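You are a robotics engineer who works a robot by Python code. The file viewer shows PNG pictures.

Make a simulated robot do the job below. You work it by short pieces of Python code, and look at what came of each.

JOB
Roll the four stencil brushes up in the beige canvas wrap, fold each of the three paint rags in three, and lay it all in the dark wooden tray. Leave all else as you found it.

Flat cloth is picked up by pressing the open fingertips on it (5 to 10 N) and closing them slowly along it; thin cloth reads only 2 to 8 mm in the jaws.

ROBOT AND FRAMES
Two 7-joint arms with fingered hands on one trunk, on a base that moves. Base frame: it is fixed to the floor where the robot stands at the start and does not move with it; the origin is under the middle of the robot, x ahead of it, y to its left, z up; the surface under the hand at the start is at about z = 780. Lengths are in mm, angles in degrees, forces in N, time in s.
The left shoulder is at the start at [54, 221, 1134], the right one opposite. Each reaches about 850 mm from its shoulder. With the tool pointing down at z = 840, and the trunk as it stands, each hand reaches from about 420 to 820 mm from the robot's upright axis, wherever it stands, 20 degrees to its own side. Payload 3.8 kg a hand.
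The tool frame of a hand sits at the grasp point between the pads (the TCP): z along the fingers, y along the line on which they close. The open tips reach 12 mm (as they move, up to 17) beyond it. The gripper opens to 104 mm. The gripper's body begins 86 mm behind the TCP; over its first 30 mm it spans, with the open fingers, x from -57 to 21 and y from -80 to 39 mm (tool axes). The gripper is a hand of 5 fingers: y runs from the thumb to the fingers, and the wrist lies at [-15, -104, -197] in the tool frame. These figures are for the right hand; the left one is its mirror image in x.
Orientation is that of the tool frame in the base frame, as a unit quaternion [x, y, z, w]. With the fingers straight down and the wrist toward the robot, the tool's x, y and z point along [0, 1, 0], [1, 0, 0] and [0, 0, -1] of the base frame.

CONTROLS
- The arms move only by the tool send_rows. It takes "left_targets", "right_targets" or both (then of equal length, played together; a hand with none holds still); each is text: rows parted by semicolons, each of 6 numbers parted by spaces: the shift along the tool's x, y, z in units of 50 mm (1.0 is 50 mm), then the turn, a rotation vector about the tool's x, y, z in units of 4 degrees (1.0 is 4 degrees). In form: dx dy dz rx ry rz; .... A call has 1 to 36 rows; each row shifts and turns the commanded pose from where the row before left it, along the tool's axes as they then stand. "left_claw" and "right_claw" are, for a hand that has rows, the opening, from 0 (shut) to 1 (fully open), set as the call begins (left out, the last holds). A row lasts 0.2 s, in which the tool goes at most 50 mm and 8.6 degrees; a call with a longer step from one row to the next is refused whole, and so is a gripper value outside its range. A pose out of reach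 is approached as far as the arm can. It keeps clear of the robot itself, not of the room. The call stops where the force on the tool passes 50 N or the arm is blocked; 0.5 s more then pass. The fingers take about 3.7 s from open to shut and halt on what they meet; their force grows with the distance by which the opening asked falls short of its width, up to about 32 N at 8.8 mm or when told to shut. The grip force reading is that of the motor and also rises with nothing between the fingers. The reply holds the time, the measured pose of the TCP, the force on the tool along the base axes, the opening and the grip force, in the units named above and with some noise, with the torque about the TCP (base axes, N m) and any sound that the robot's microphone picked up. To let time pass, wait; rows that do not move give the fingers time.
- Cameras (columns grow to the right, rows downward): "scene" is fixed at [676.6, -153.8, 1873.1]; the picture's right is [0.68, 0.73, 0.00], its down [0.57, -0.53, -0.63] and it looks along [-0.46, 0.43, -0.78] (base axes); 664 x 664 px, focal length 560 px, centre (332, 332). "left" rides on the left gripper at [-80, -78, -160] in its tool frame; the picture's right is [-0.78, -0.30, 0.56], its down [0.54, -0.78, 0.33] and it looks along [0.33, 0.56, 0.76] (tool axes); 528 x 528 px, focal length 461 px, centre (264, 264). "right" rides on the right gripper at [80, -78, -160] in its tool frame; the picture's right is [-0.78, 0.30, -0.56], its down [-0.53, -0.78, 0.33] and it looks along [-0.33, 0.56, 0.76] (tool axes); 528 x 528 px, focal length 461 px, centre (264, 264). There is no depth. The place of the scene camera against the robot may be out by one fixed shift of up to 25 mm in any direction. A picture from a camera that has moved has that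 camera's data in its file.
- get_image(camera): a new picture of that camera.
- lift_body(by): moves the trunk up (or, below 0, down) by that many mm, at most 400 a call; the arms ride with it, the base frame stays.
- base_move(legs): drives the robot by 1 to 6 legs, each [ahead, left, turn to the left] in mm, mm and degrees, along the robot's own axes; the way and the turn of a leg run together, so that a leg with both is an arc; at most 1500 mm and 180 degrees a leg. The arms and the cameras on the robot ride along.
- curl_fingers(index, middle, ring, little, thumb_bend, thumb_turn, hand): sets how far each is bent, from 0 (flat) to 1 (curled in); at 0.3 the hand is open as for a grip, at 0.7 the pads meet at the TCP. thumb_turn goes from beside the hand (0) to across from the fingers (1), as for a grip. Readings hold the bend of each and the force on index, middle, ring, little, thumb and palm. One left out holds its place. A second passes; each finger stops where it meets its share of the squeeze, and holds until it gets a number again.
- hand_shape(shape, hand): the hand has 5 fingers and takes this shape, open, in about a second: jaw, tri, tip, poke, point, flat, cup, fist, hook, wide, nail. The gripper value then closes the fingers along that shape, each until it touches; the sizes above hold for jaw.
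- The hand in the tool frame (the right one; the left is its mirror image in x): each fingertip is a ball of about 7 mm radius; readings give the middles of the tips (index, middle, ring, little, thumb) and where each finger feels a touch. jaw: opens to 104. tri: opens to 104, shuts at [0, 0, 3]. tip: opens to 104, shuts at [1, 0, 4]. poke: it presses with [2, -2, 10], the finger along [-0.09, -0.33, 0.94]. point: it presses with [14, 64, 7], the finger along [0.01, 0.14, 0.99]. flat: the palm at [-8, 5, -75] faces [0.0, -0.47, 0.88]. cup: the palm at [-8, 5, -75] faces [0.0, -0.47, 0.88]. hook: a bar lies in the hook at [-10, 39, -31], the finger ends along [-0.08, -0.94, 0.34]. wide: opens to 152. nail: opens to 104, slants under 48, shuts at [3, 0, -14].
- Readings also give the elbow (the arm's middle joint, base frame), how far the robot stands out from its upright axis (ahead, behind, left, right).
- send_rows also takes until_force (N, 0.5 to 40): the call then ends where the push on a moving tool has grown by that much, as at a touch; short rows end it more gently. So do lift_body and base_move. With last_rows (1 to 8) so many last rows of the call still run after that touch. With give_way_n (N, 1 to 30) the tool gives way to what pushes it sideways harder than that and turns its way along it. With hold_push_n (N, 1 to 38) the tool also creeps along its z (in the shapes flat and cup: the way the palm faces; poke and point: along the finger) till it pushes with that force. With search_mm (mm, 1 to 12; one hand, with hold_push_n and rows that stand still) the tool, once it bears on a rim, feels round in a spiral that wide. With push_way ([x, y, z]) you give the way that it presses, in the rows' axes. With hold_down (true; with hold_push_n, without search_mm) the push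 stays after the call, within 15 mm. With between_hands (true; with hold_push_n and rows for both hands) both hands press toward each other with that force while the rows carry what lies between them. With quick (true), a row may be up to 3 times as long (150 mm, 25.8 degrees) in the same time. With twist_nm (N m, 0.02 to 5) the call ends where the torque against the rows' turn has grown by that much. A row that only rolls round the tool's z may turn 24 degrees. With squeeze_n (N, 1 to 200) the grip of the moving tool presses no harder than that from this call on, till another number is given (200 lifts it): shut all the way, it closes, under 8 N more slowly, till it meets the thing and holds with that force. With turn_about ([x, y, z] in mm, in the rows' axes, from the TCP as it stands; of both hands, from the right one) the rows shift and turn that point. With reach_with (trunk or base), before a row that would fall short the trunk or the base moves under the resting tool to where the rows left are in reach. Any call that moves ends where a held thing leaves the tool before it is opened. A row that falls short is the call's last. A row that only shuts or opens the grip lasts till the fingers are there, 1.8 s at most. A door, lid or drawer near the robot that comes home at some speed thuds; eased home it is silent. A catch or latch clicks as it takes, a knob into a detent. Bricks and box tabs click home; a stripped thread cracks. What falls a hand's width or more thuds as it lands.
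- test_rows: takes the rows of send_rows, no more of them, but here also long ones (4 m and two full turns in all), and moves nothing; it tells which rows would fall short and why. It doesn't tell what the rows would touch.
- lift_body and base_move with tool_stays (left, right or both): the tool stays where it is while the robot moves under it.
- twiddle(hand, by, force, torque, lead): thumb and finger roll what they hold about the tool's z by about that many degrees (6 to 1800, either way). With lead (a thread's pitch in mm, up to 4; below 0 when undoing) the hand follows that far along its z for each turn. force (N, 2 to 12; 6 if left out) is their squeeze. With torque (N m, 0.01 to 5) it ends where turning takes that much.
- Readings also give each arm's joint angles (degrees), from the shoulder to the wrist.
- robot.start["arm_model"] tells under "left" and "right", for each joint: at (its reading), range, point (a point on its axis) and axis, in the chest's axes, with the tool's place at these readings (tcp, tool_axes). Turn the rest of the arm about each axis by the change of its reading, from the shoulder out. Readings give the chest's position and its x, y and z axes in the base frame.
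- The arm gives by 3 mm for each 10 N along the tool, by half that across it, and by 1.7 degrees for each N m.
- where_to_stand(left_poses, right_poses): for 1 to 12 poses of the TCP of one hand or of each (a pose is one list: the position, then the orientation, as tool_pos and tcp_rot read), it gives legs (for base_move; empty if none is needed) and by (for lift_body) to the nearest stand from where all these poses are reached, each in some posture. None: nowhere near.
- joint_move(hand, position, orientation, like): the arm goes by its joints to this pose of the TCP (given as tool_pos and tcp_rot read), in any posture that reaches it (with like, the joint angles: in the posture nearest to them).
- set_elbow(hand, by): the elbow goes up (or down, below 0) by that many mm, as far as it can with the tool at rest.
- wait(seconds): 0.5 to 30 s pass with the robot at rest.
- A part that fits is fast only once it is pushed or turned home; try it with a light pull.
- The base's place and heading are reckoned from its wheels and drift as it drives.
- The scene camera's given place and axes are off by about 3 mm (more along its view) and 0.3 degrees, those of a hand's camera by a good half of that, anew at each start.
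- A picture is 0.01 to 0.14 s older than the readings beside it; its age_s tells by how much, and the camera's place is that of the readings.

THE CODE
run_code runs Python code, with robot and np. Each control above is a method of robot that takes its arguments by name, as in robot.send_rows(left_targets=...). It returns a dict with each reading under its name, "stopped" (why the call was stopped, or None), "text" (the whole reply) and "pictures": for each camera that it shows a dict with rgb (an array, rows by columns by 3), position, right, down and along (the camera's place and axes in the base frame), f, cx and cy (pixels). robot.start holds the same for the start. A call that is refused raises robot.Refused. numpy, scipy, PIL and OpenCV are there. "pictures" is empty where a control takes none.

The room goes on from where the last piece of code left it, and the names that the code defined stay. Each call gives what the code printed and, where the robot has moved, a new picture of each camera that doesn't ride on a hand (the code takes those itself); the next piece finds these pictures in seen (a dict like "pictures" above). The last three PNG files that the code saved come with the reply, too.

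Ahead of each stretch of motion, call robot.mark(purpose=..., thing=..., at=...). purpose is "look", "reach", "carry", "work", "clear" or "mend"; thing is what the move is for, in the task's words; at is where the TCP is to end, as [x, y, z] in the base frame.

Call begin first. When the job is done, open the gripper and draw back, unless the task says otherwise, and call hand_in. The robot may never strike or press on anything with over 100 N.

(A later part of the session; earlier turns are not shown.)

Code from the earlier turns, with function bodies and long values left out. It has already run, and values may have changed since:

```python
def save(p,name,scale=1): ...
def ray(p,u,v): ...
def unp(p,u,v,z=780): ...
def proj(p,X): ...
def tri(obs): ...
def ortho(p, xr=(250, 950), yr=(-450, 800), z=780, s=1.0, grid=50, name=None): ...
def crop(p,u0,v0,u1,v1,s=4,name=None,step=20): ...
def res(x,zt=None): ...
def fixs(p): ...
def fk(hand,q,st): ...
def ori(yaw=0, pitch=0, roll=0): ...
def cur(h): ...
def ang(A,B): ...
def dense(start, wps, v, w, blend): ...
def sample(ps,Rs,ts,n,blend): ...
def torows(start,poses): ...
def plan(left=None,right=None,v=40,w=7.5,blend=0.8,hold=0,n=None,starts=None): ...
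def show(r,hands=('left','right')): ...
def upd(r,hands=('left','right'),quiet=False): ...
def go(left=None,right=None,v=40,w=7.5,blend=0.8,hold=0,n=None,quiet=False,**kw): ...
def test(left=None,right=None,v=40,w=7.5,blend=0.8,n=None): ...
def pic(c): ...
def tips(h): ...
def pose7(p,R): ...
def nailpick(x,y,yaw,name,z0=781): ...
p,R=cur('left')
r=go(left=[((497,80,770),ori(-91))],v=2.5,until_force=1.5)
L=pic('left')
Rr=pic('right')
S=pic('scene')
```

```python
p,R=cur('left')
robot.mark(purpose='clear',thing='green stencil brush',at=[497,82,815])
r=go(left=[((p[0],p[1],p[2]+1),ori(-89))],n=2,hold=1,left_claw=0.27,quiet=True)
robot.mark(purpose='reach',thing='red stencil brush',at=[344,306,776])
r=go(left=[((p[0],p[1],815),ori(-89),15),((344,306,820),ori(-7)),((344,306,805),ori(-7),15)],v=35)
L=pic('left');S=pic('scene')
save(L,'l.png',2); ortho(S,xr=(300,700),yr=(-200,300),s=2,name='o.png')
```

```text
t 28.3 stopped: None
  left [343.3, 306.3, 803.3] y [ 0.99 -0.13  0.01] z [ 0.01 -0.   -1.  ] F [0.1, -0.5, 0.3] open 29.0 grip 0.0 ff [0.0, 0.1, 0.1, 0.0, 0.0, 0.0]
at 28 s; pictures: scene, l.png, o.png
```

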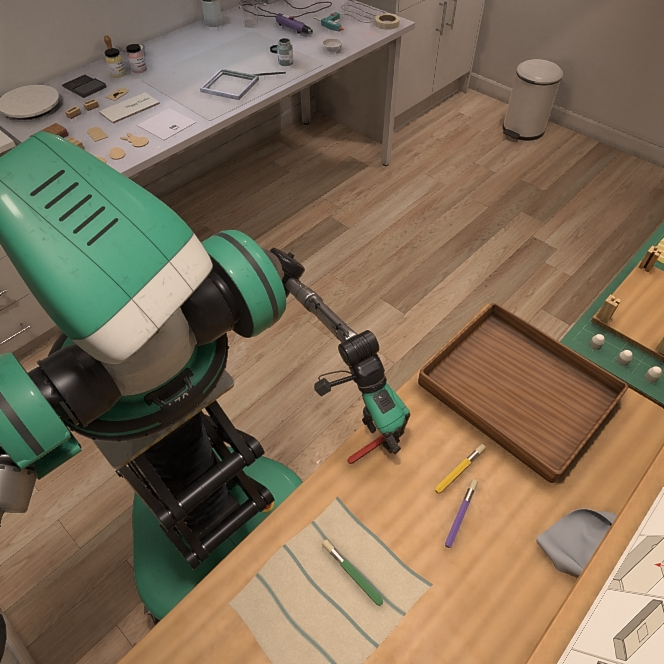

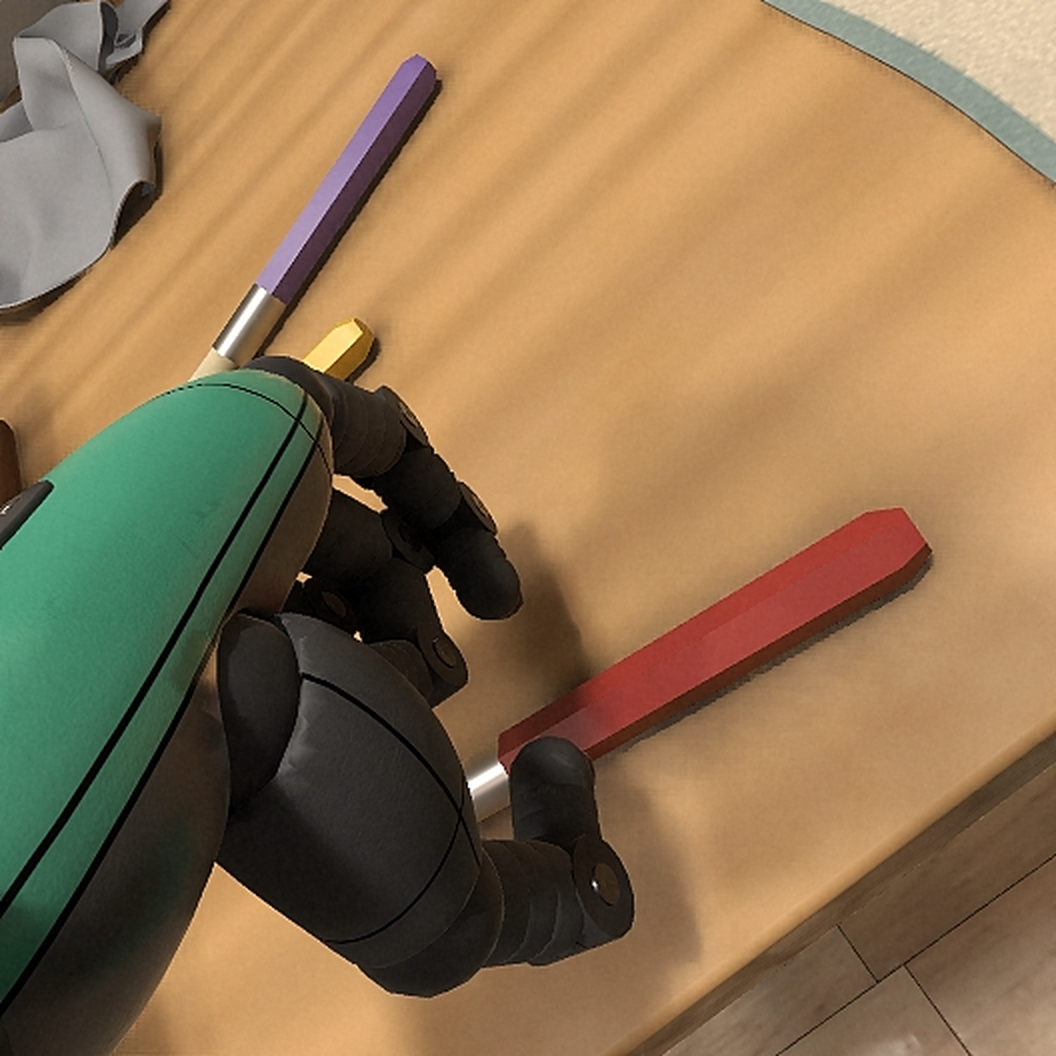

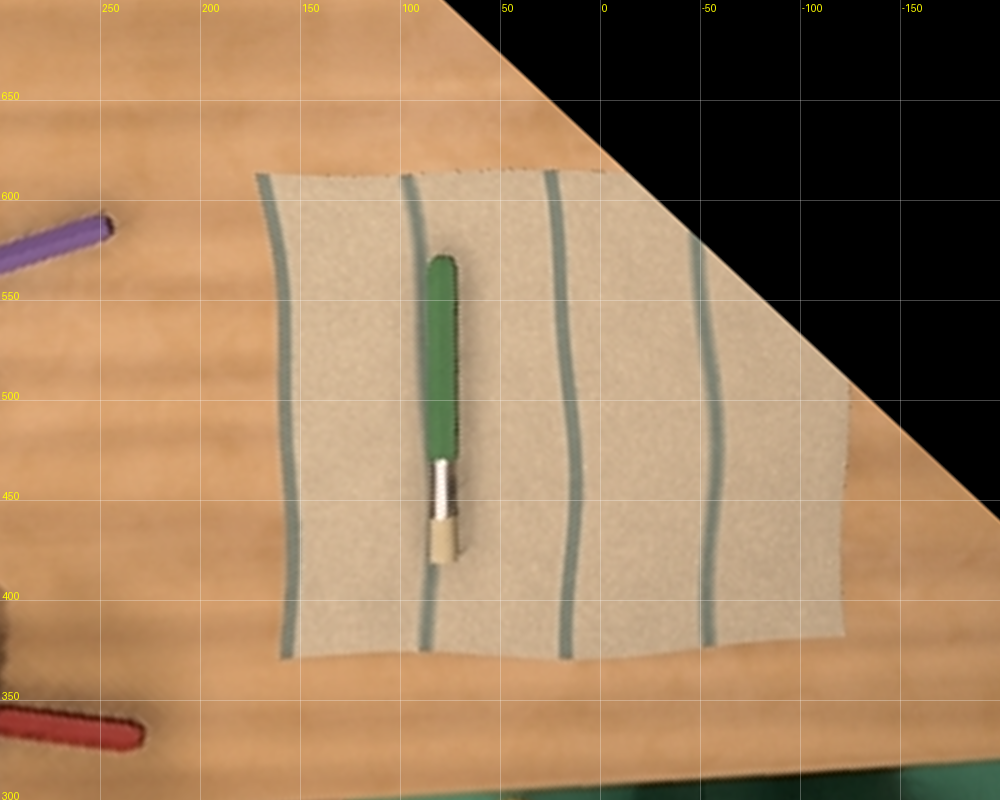

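```python
a=unp(L,918/2,530/2,787);b=unp(L,507/2,755/2,787); print(a.round(1),b.round(1))
d=(b-a)/np.linalg.norm(b-a); c=a+d*74; print(c.round(1),np.degrees(np.arctan2(d[1],d[0]))-90)
def nailtarget(c,yaw):
    return np.array(c[:2])-(ori(yaw)@np.array([-3,-0.8,0]))[:2]
yaw=np.degrees(np.arctan2(d[1],d[0]))-90
t=nailtarget(c,yaw)
r=nailpick(t[0],t[1],yaw,'red')
p,R=cur('left')
robot.mark(purpose='carry',thing='red stencil brush',at=[498,41,779])
r=go(left=[((p[0],p[1],p[2]+30),R,8),((400,230,830),ori(-30)),((498,41,822),ori(-90)),((498,41,800),ori(-90),12)],v=28)
L=pic('left');save(L,'l.png',2)
```

```text
[331.7 228.2 787. ] [347.3 328.3 787. ]
[343.1 301.3 787. ] -8.839838254960455
t 30.5 stopped: stopped in row 5 (left hand): the force on the tool changed by as much as was asked; the commanded pose now lies on the row's line, as far along as the tool got
  left [345.5, 303.5, 774.6] y [ 0.99 -0.15 -0.  ] z [-0.  0. -1.] F [0.3, 0.3, 2.1] open 28.5 grip 0.0 ff [1.8, 0.0, 0.0, 0.1, 0.0, 0.0]
[[366.1 298.2 788.7]
 [323.3 304.5 789.6]]
t 32.5 stopped: None
  left [344.4, 303.7, 774.4] y [ 0.99 -0.15 -0.  ] z [-0.  0. -1.] F [0.1, 0.4, 3.5] open 9.9 grip 5.9 ff [7.6, 0.1, 0.0, 0.0, 5.6, 0.0]
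   left_mean force [0.08, 0.44, 2.45]
   right_mean force [0.03, 0.09, -0.1]
[[-4.8, 11.0, -13.6], [8.3, -3.5, -55.8], [25.1, -6.7, -62.8], [35.0, -8.8, -67.9], [-3.5, -15.2, -14.6]]
t 36.8 stopped: None
  left [497.2, 40.6, 800.0] y [-0.01 -1.    0.  ] z [ 0. -0. -1.] F [-0.1, -0.1, 0.2] open 9.0 grip 5.8 ff [5.7, 0.1, 0.0, 0.1, 5.5, 0.0]
at 37 s; pictures: scene, l.png
```

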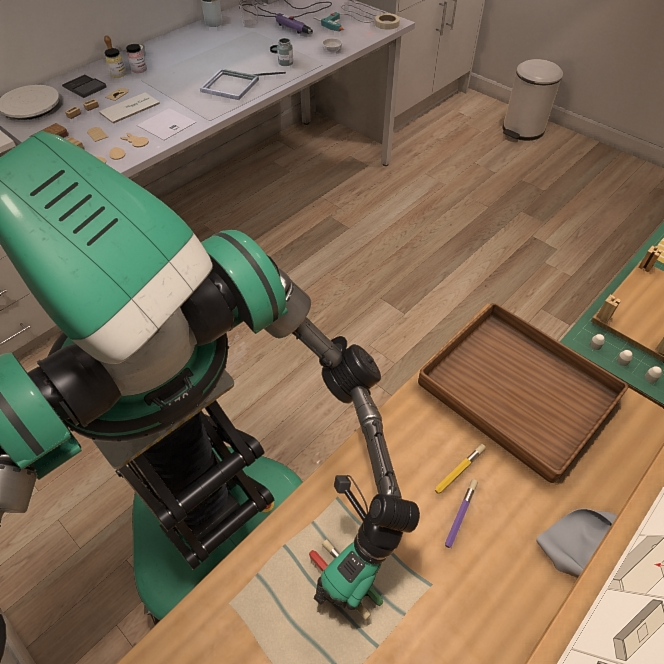

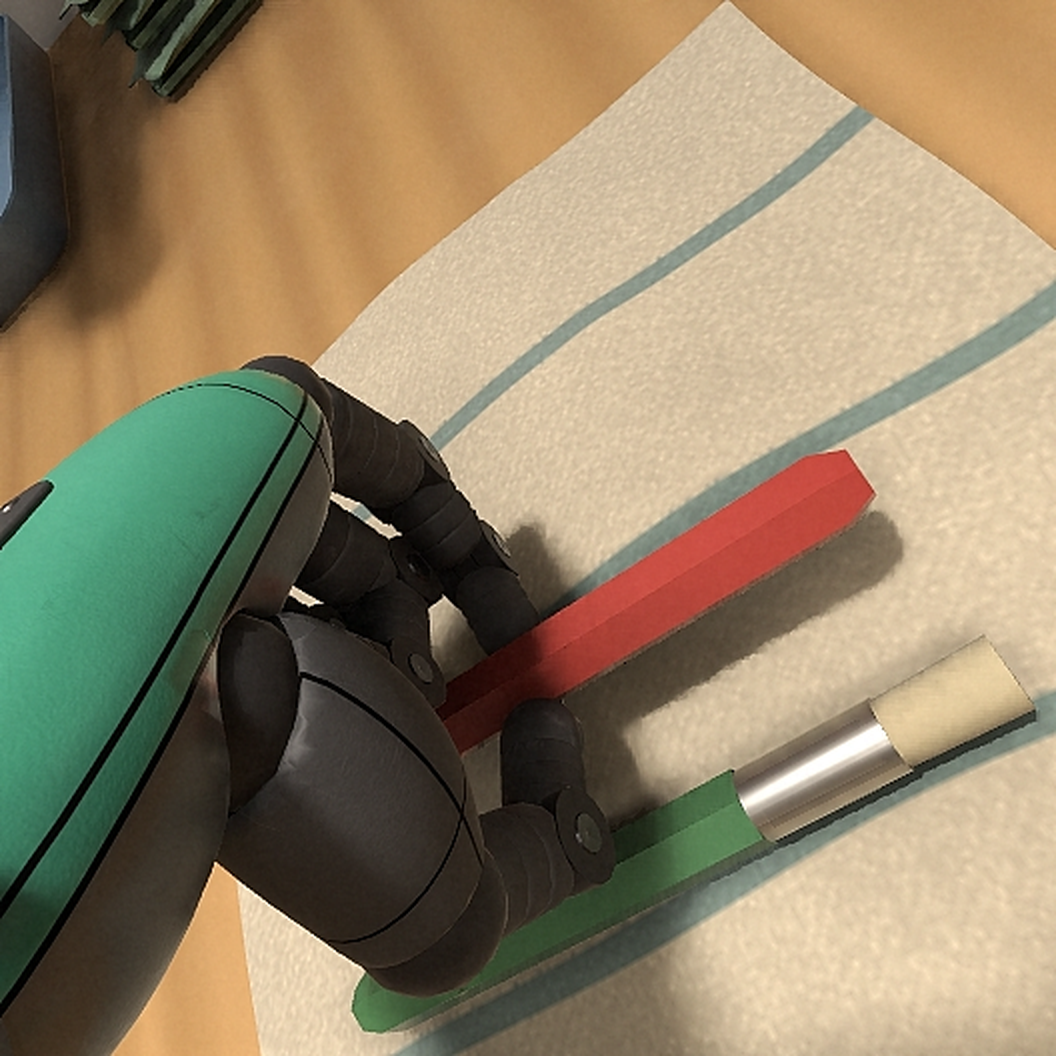

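```python
r=go(left=[((498,42,784),ori(-90))],v=10,quiet=True)
r=go(left=[((498,42,772),ori(-90))],v=2.5,until_force=1.5)
p,R=cur('left')
robot.mark(purpose='clear',thing='red stencil brush',at=[498,42,815])
r=go(left=[((p[0],p[1]-1,p[2]+1),R)],n=2,hold=1,left_claw=0.19,quiet=True)
r=go(left=[((p[0],p[1]-2,p[2]+22),R)],v=11,quiet=True)
robot.mark(purpose='reach',thing='yellow stencil brush',at=[505,390,776])
r=go(left=[((p[0],p[1]+20,825),R,20),((505,380,835),ori(-1)),((505,390,805),ori(-1),15)],v=35,left_claw=0.27)
L=pic('left');S=pic('scene')
save(L,'l.png',2); ortho(S,xr=(300,700),yr=(-200,300),z=789,s=2,name='o.png')
```

```text
t 38.6 stopped: stopped in row 2 (left hand): the force on the tool changed by as much as was asked; the commanded pose now lies on the row's line, as far along as the tool got
  left [498.8, 41.2, 786.2] y [ 0.01 -1.   -0.01] z [-0.    0.01 -1.  ] F [0.2, -0.1, 2.8] open 8.8 grip 6.4 ff [6.4, 0.0, 0.0, 0.0, 9.1, 0.1]
t 45.4 stopped: None
  left [506.3, 389.5, 804.8] y [ 1.   -0.02  0.  ] z [ 0.  0. -1.] F [-0.1, -0.1, 0.6] open 27.6 grip 0.1 ff [0.0, 0.1, 0.0, 0.0, 0.1, 0.0]
at 45 s; pictures: scene, l.png, o.png
```

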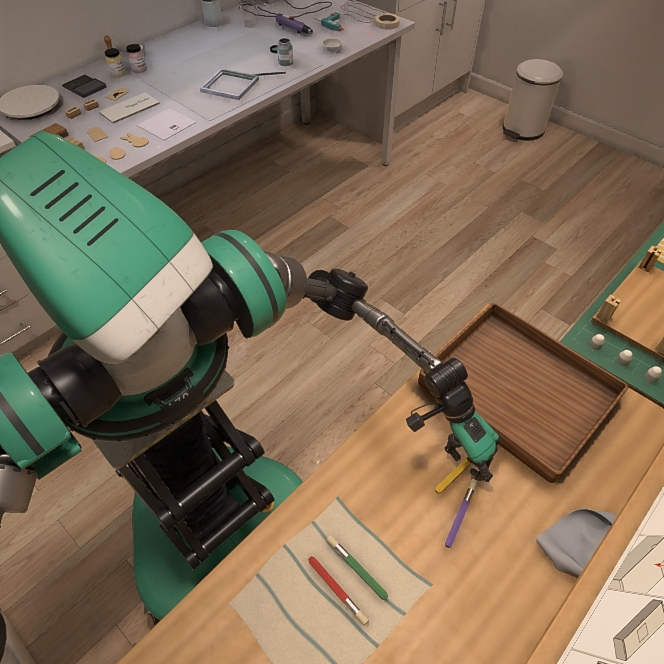

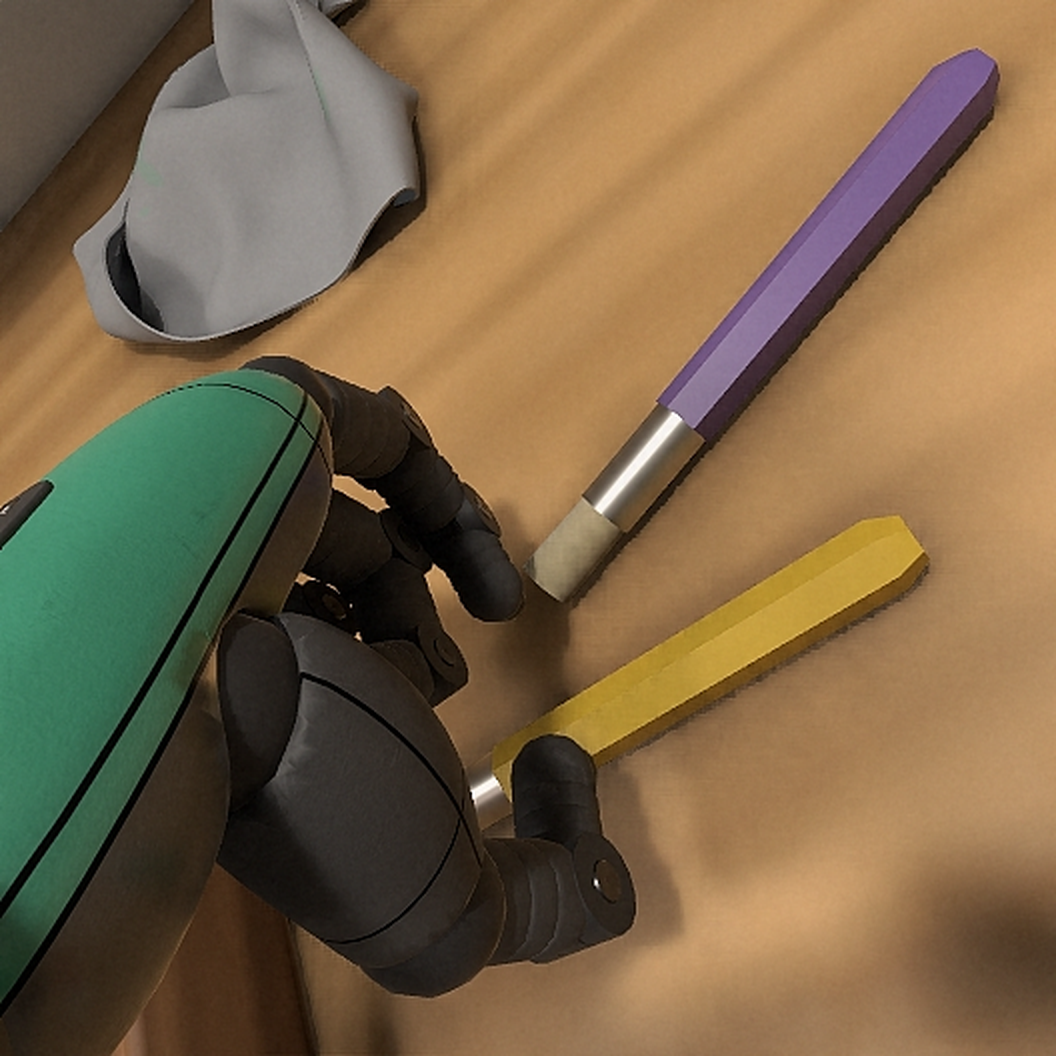

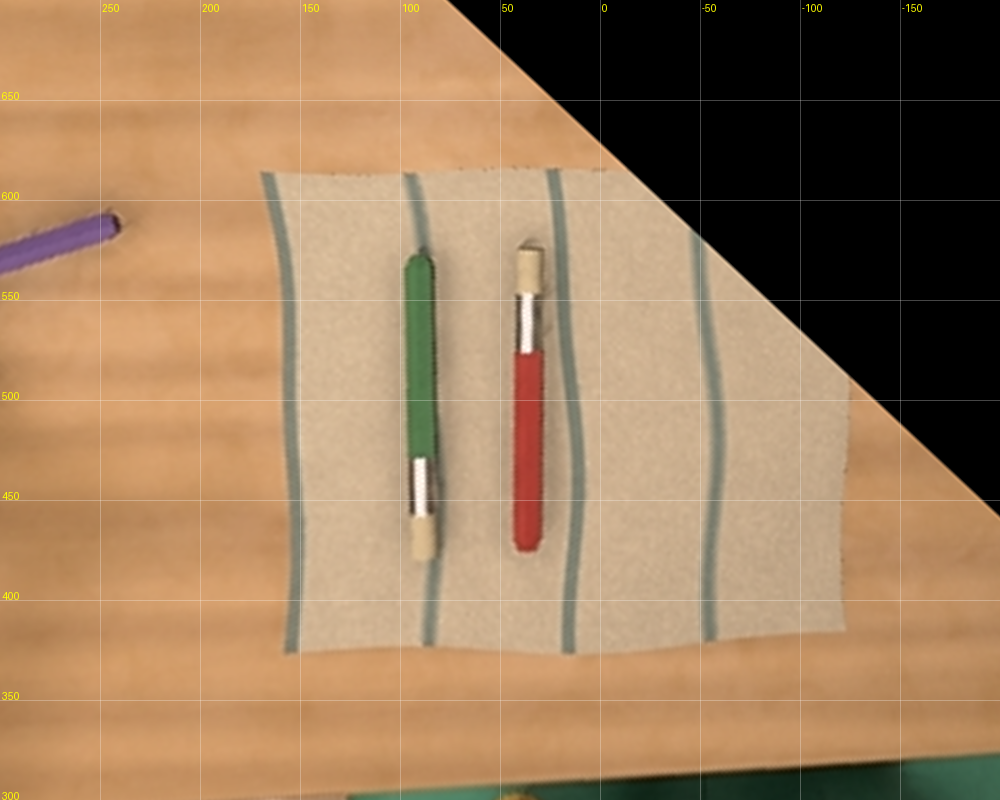

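```python
a=unp(L,913/2,540/2,787);b=unp(L,503/2,765/2,787); print(a.round(1),b.round(1))
print('purple',unp(L,988/2,62/2,787).round(1),unp(L,543/2,584/2,787).round(1))
d=(b-a)/np.linalg.norm(b-a); c=a+d*79; yaw=np.degrees(np.arctan2(d[1],d[0]))-90; print(c.round(1),yaw)
t=nailtarget(c,yaw)
go(left=[((t[0]-2,t[1],792),ori(yaw))],v=15,left_claw=0.23,quiet=True)
r=nailpick(t[0]-2,t[1],yaw,'yellow')
p,R=cur('left')
robot.mark(purpose='carry',thing='yellow stencil brush',at=[501,54,793])
r=go(left=[((p[0],p[1],p[2]+30),R,8),((500,300,835),ori(-20)),((501,54,828),ori(-90)),((501,54,806),ori(-90),12)],v=30)
L=pic('left');save(L,'l.png',2)
```

```text
[502.5 312.2 787. ] [507.1 414.2 787. ]
purple [589.4 241.6 787. ] [542.1 387.9 787. ]
[506.1 391.1 787. ] -2.5975783978463767
t 48.0 stopped: stopped in row 4 (left hand): the force on the tool changed by as much as was asked; the commanded pose now lies on the row's line, as far along as the tool got
  left [505.0, 393.9, 777.7] y [ 1.   -0.05  0.  ] z [ 0.  0. -1.] F [0.4, -0.1, 0.1] open 23.6 grip 0.1 ff [0.2, 0.0, 0.0, 0.0, 0.1, 0.0]
[[523.3 390.8 792.4]
 [485.6 392.2 792.6]]
t 50.4 stopped: None
  left [505.1, 393.9, 777.0] y [ 1.   -0.05  0.01] z [ 0.01  0.   -1.  ] F [-0.5, 0.0, 2.8] open 12.2 grip 5.5 ff [6.9, 0.0, 0.0, 0.1, 7.0, 0.0]
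   left_mean force [-0.57, -0.08, 2.79]
   right_mean force [-0.1, 0.28, -0.19]
[[-4.3, 11.7, -13.6], [8.5, -1.6, -58.7], [25.0, -5.6, -65.1], [36.9, -5.5, -69.8], [-3.0, -14.5, -14.9]]
t 54.7 stopped: None
  left [501.2, 54.5, 804.3] y [ 0. -1. -0.] z [-0.01  0.   -1.  ] F [0.4, -0.1, 0.1] open 11.6 grip 6.4 ff [4.3, 0.1, 0.1, 0.0, 4.3, 0.0]
at 55 s; pictures: scene, l.png
```

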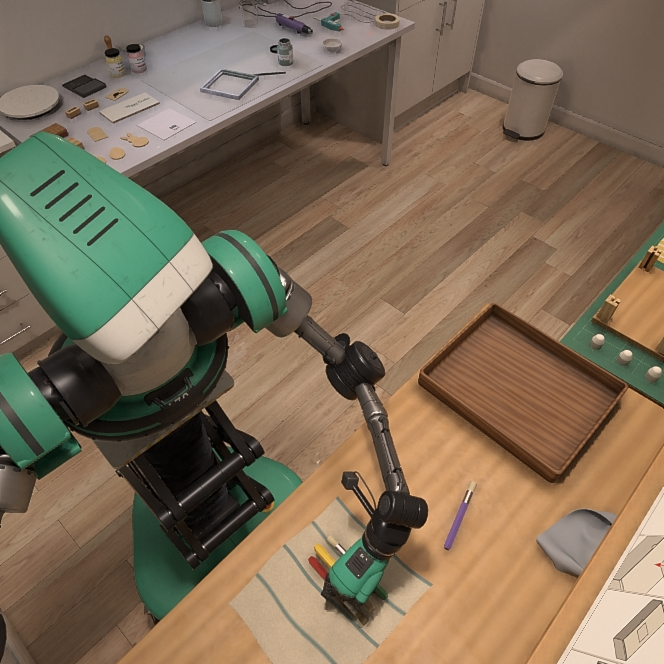

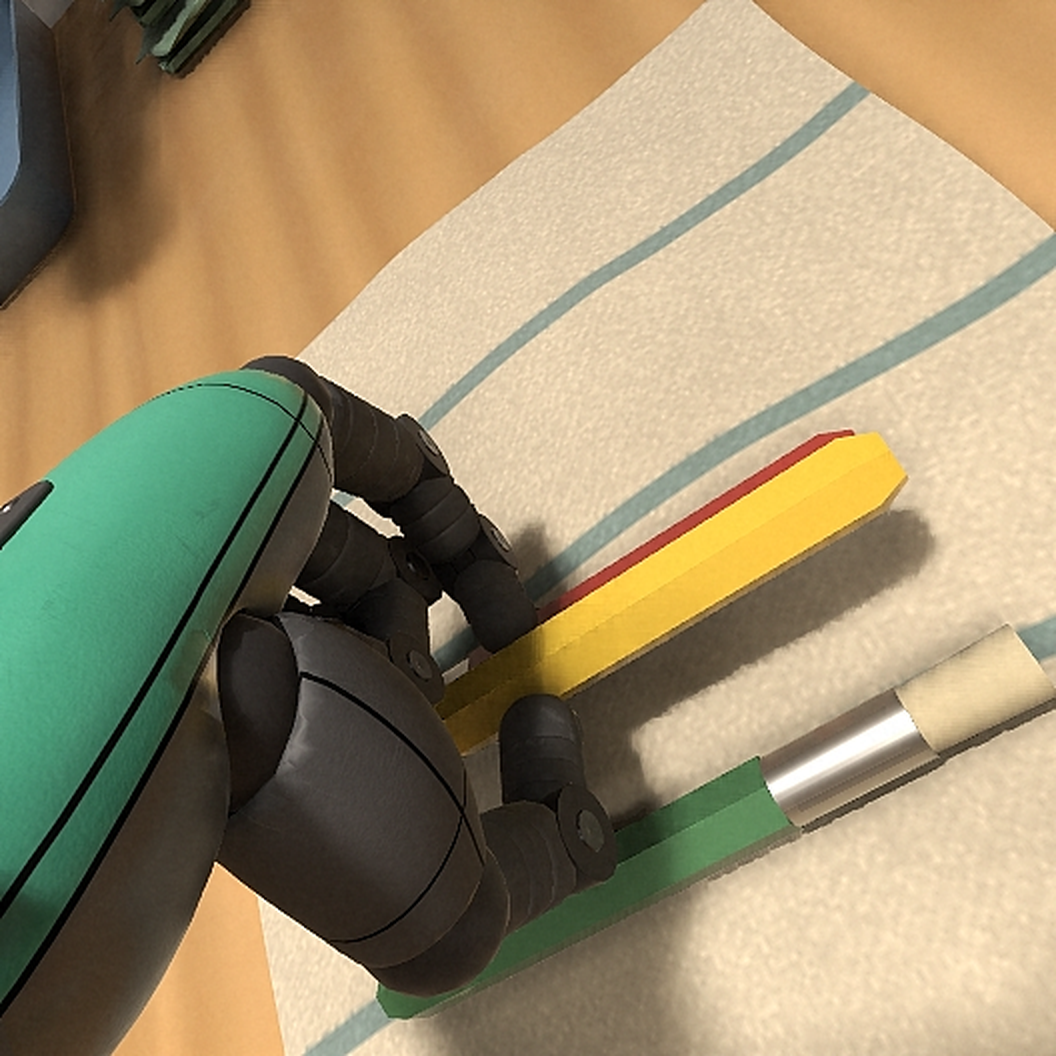

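```python
S=pic('scene')
r=go(left=[((501,54,793),ori(-90))],v=3,until_force=1.5)
p,R=cur('left')
robot.mark(purpose='clear',thing='yellow stencil brush',at=[501,54,820])
r=go(left=[((p[0],p[1],p[2]+0.5),R)],n=2,hold=1,left_claw=0.22,quiet=True)
robot.mark(purpose='reach',thing='purple stencil brush',at=[567,314,776])
r=go(left=[((p[0],p[1],822),R,15),((567,314,830),ori(17)),((567,314,805),ori(17),15)],v=35,left_claw=0.27)
L=pic('left');S=pic('scene')
save(L,'l.png',2); ortho(S,xr=(300,700),yr=(-200,300),z=789,s=2,name='o.png')
```

```text
t 55.8 stopped: None
  left [501.7, 53.8, 793.5] y [ 0. -1.  0.] z [-0. -0. -1.] F [0.3, -0.1, -0.1] open 11.6 grip 5.9 ff [4.2, 0.0, 0.0, 0.0, 4.3, 0.0]
t 61.5 stopped: None
  left [567.9, 313.9, 805.8] y [0.96 0.29 0.01] z [ 0.01  0.   -1.  ] F [0.1, 0.0, 0.2] open 28.2 grip 0.1 ff [0.0, 0.1, 0.1, 0.0, 0.0, 0.1]
at 62 s; pictures: scene, l.png, o.png
```

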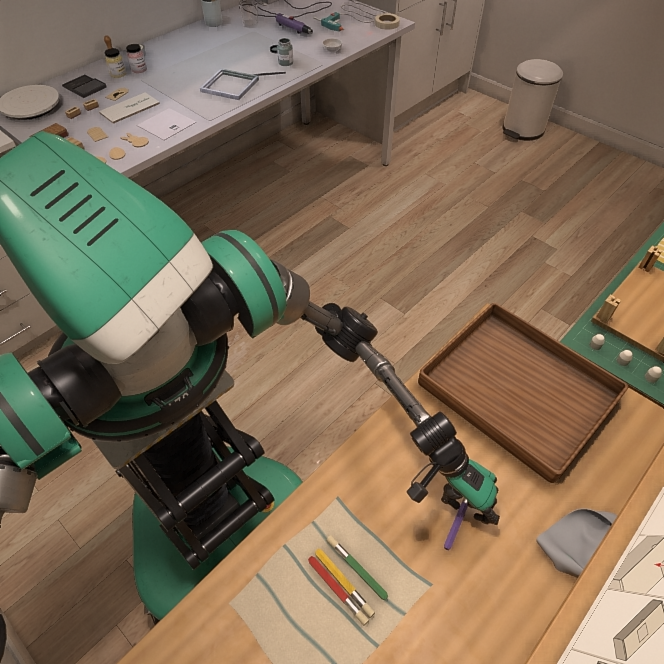

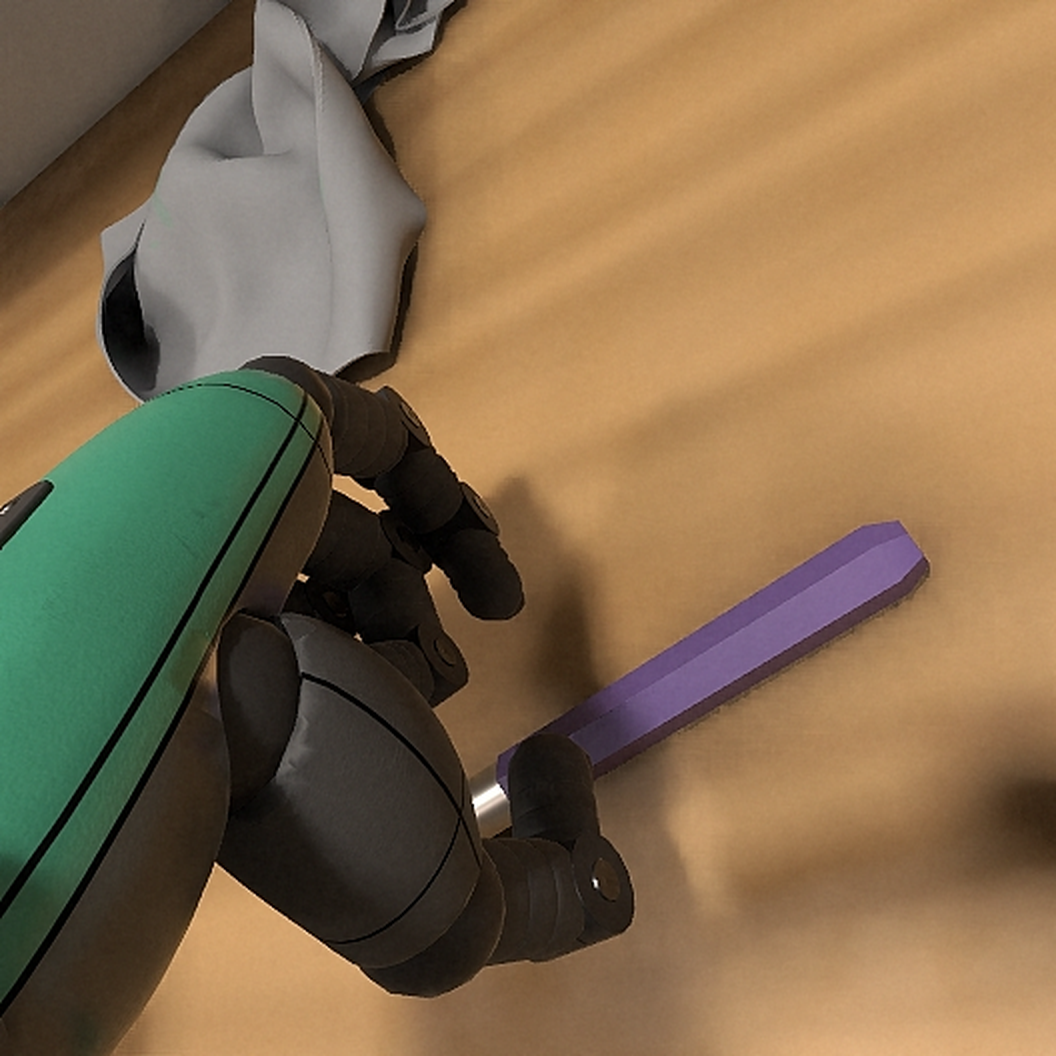

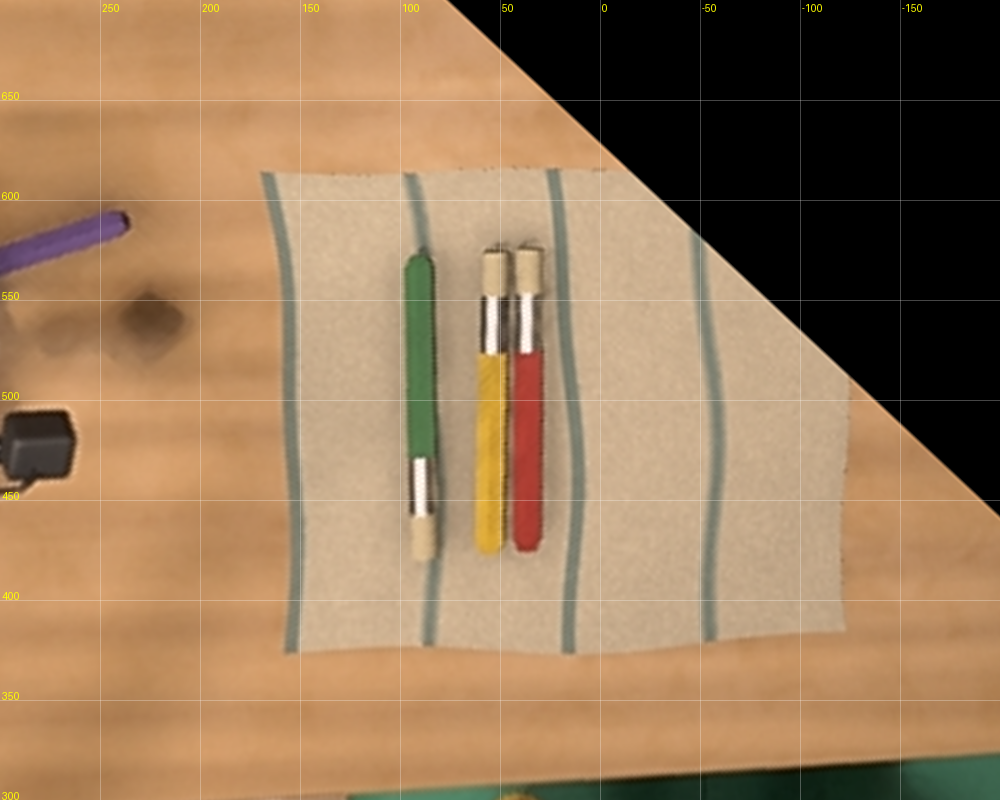

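```python
a=unp(L,913/2,543/2,787);b=unp(L,505/2,773/2,787); print(a.round(1),b.round(1))
d=(b-a)/np.linalg.norm(b-a); c=a+d*77; yaw=np.degrees(np.arctan2(d[1],d[0]))-90; print(c.round(1),yaw)
t=nailtarget(c,yaw)
r=nailpick(t[0],t[1],yaw,'purple')
p,R=cur('left')
robot.mark(purpose='carry',thing='purple stencil brush',at=[501,45,792])
r=go(left=[((p[0],p[1],p[2]+30),R,8),((550,250,835),ori(-10)),((501,45,830),ori(-90)),((501,45,805),ori(-90),12)],v=30)
L=pic('left');save(L,'l.png',2)
```

```text
[587.7 239.6 787. ] [558.9 338.  787. ]
[566.1 313.5 787. ] 16.314179966038054
t 63.8 stopped: stopped in row 4 (left hand): the force on the tool changed by as much as was asked; the commanded pose now lies on the row's line, as far along as the tool got
  left [566.6, 316.8, 777.6] y [ 0.96  0.28 -0.  ] z [-0. -0. -1.] F [0.5, 0.0, 1.6] open 28.3 grip 0.2 ff [1.1, 0.0, 0.0, 0.1, 0.0, 0.0]
[[588.  320.1 791.7]
 [545.7 308.2 792.8]]
t 65.8 stopped: None
  left [565.6, 316.7, 777.6] y [ 0.96  0.28 -0.  ] z [-0. -0. -1.] F [-0.2, 0.4, 2.0] open 10.0 grip 6.3 ff [7.5, 0.0, 0.1, 0.0, 6.1, 0.0]
   left_mean force [0.12, 0.13, 1.84]
   right_mean force [-0.09, 0.3, -0.17]
[[-3.8, 10.8, -14.0], [8.6, -4.4, -54.6], [25.1, -7.1, -62.4], [37.2, -7.2, -68.0], [-2.3, -14.6, -14.7]]
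t 70.6 stopped: None
  left [500.2, 45.2, 804.3] y [-0. -1.  0.] z [-0. -0. -1.] F [0.5, -0.2, 0.3] open 9.5 grip 5.7 ff [5.5, 0.0, 0.0, 0.0, 5.3, 0.0]
at 71 s; pictures: scene, l.png
```

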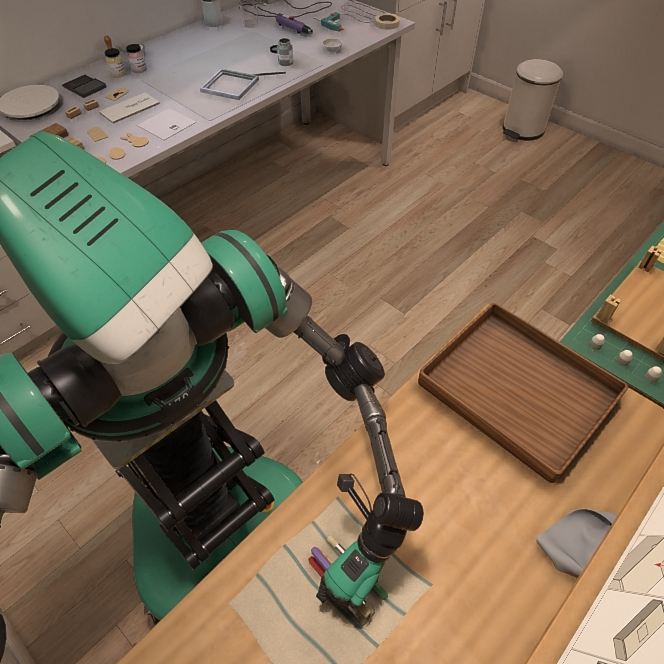

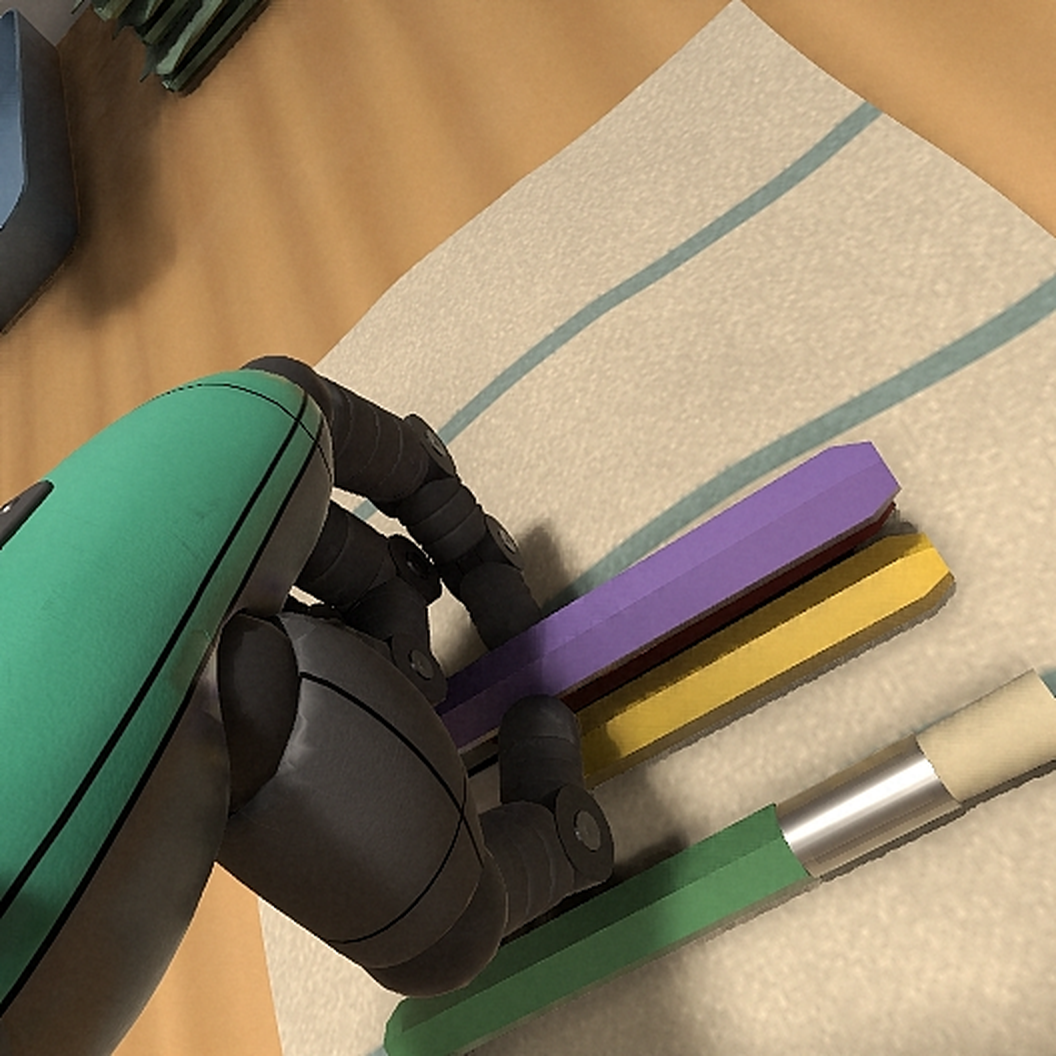

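```python
r=go(left=[((501,45.5,786),ori(-90))],v=3,until_force=1.0)
p,R=cur('left')
robot.mark(purpose='clear',thing='purple stencil brush',at=[490,110,840])
r=go(left=[((p[0],p[1],p[2]+0.5),R)],n=2,hold=1,left_claw=0.24,quiet=True)
r=go(left=[((p[0],p[1],822),R,15),((488,120,850),ori(-89))],v=30,quiet=True)
robot.mark(purpose='reach',thing='left edge of the canvas wrap',at=[486,132,796])
r=upd(robot.hand_shape(shape='jaw',hand='left'),['left'])
r=go(left=[((486,132,822),ori(-89))],v=6,left_claw=0.33,hold=5)
L=pic('left');S=pic('scene');Rr=pic('right')
save(L,'l.png',2); ortho(S,xr=(300,700),yr=(-200,300),z=789,s=2,name='o.png'); save(Rr,'r.png',1.5)
```

```text
t 72.5 stopped: stopped in row 7 (left hand): the force on the tool changed by as much as was asked; the commanded pose now lies on the row's line, as far along as the tool got
  left [501.2, 44.8, 792.0] y [-0. -1.  0.] z [ 0. -0. -1.] F [0.4, 0.2, 1.0] open 9.6 grip 6.3 ff [6.5, 0.0, 0.0, 0.0, 5.8, 0.0]
t 76.9 stopped: None
  left [488.4, 119.6, 850.8] y [ 0.02 -1.   -0.01] z [-0.01  0.01 -1.  ] F [0.4, -0.2, 0.3] open 99.0 grip 0.1 ff [0.0, 0.0, 0.0, 0.1, 0.0, 0.0]
t 79.3 stopped: None
  left [486.1, 132.7, 822.4] y [ 0.02 -1.    0.  ] z [ 0.  0. -1.] F [0.2, -0.1, 0.5] open 34.4 grip 0.1 ff [0.0, 0.1, 0.1, 0.0, 0.0, 0.1]
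   left_mean force [0.34, -0.07, 0.59]
   right_mean force [-0.13, 0.22, -0.12]
at 79 s; pictures: scene, l.png, o.png, r.png
```

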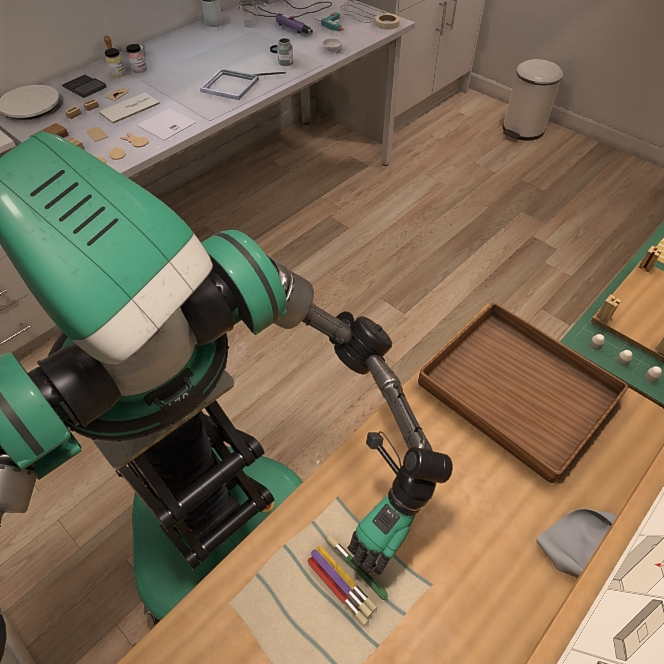

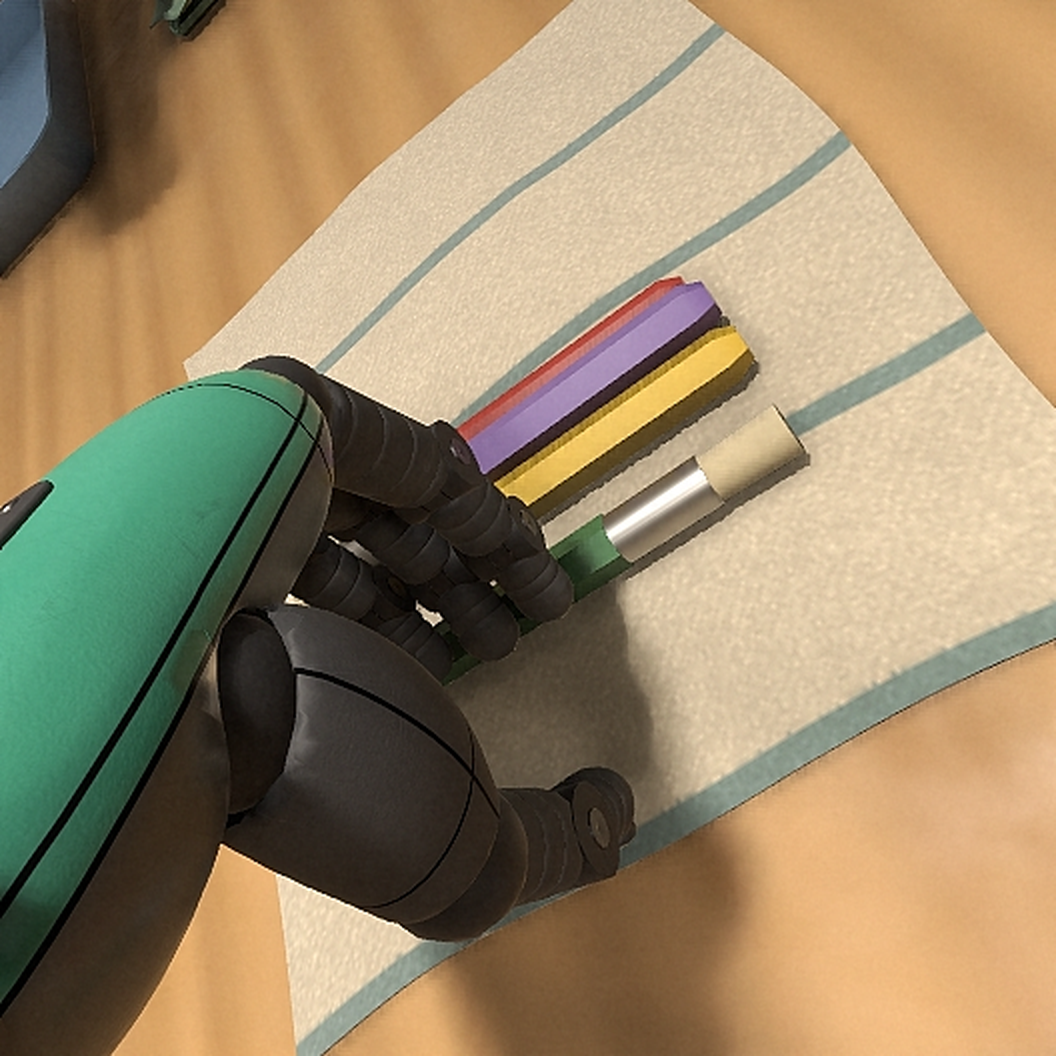

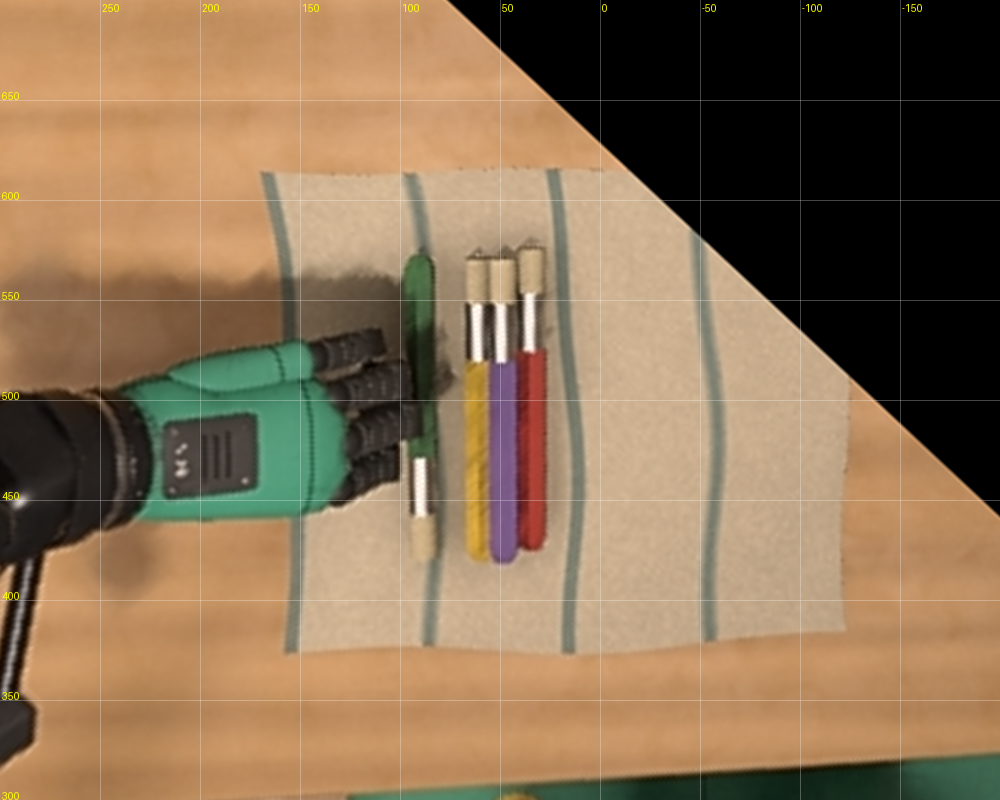

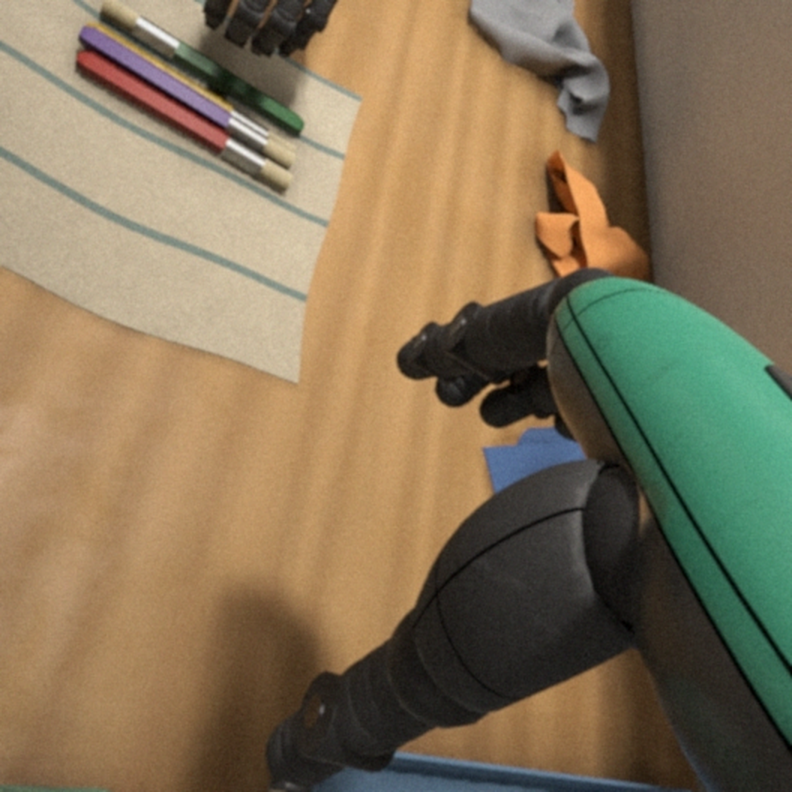

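```python
ZR=lambda n:';'.join(['0 0 0 0 0 0']*n)
R=ori(-89,2)
r=go(left=[((486,135,801),R)],v=12,quiet=True)
r=go(left=[((486,135,786),R)],v=2.5,until_force=4)
print(tips('left'))
robot.mark(purpose='work',thing='left edge of the canvas wrap',at=[486,135,796])
r=upd(robot.send_rows(left_targets=ZR(3),hold_push_n=7),['left'])
r=upd(robot.send_rows(left_targets=ZR(8),left_claw=0,squeeze_n=20,hold_push_n=7),['left'])
print(r['left_fingertips'])
L=pic('left');save(L,'l0.png',2)
p,R=cur('left')
r=go(left=[((p[0],p[1]-8,p[2]+25),R)],v=6)
L=pic('left');save(L,'l.png',2); S=pic('scene'); crop(S,220,470,460,664,4,'s.png',step=0)
```

```text
t 81.3 stopped: stopped in row 3 (left hand): the force on the tool changed by as much as was asked; the commanded pose now lies on the row's line, as far along as the tool got
  left [486.7, 134.3, 798.5] y [ 0.02 -1.    0.04] z [ 0.01 -0.04 -1.  ] F [0.3, 0.1, 1.8] open 34.9 grip 0.0 ff [0.0, 1.5, 0.0, 0.0, 0.0, 0.0]
[[481.  109.8 795.9]
 [498.4 109.7 795.9]
 [514.9 109.3 800.1]
 [530.6 108.3 811.8]
 [485.8 158.8 794.6]]
t 82.1 stopped: None
  left [486.5, 134.5, 797.8] y [ 0.02 -1.    0.04] z [ 0.01 -0.04 -1.  ] F [0.3, 0.2, 5.9] open 35.1 grip 0.1 ff [0.0, 4.3, 0.0, 0.0, 0.0, 0.1]
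   left_mean force [0.1, 0.15, 4.07]
   right_mean force [-0.03, 0.16, -0.09]
t 86.2 stopped: None
  left [487.3, 134.5, 797.4] y [ 0.02 -1.    0.04] z [ 0.01 -0.04 -1.  ] F [1.6, 0.5, 7.0] open 0.0 grip 20.0 ff [0.0, 0.0, 0.0, 0.0, 0.0, 0.1]
   left_mean force [1.14, 0.18, 6.65]
   right_mean force [-0.05, 0.16, -0.12]
[[-6.7, 3.9, 5.1], [9.6, 1.4, 5.4], [28.5, -1.0, -0.5], [42.3, 2.6, -11.8], [0.5, 0.0, 2.8]]
t 87.6 stopped: None
  left [486.2, 126.7, 818.9] y [ 0.02 -1.    0.04] z [ 0.01 -0.04 -1.  ] F [0.3, -0.2, 0.5] open 0.0 grip 20.4 ff [0.0, 0.1, 0.0, 0.1, 0.0, 0.0]
at 88 s; pictures: scene, l0.png, l.png, s.png
```

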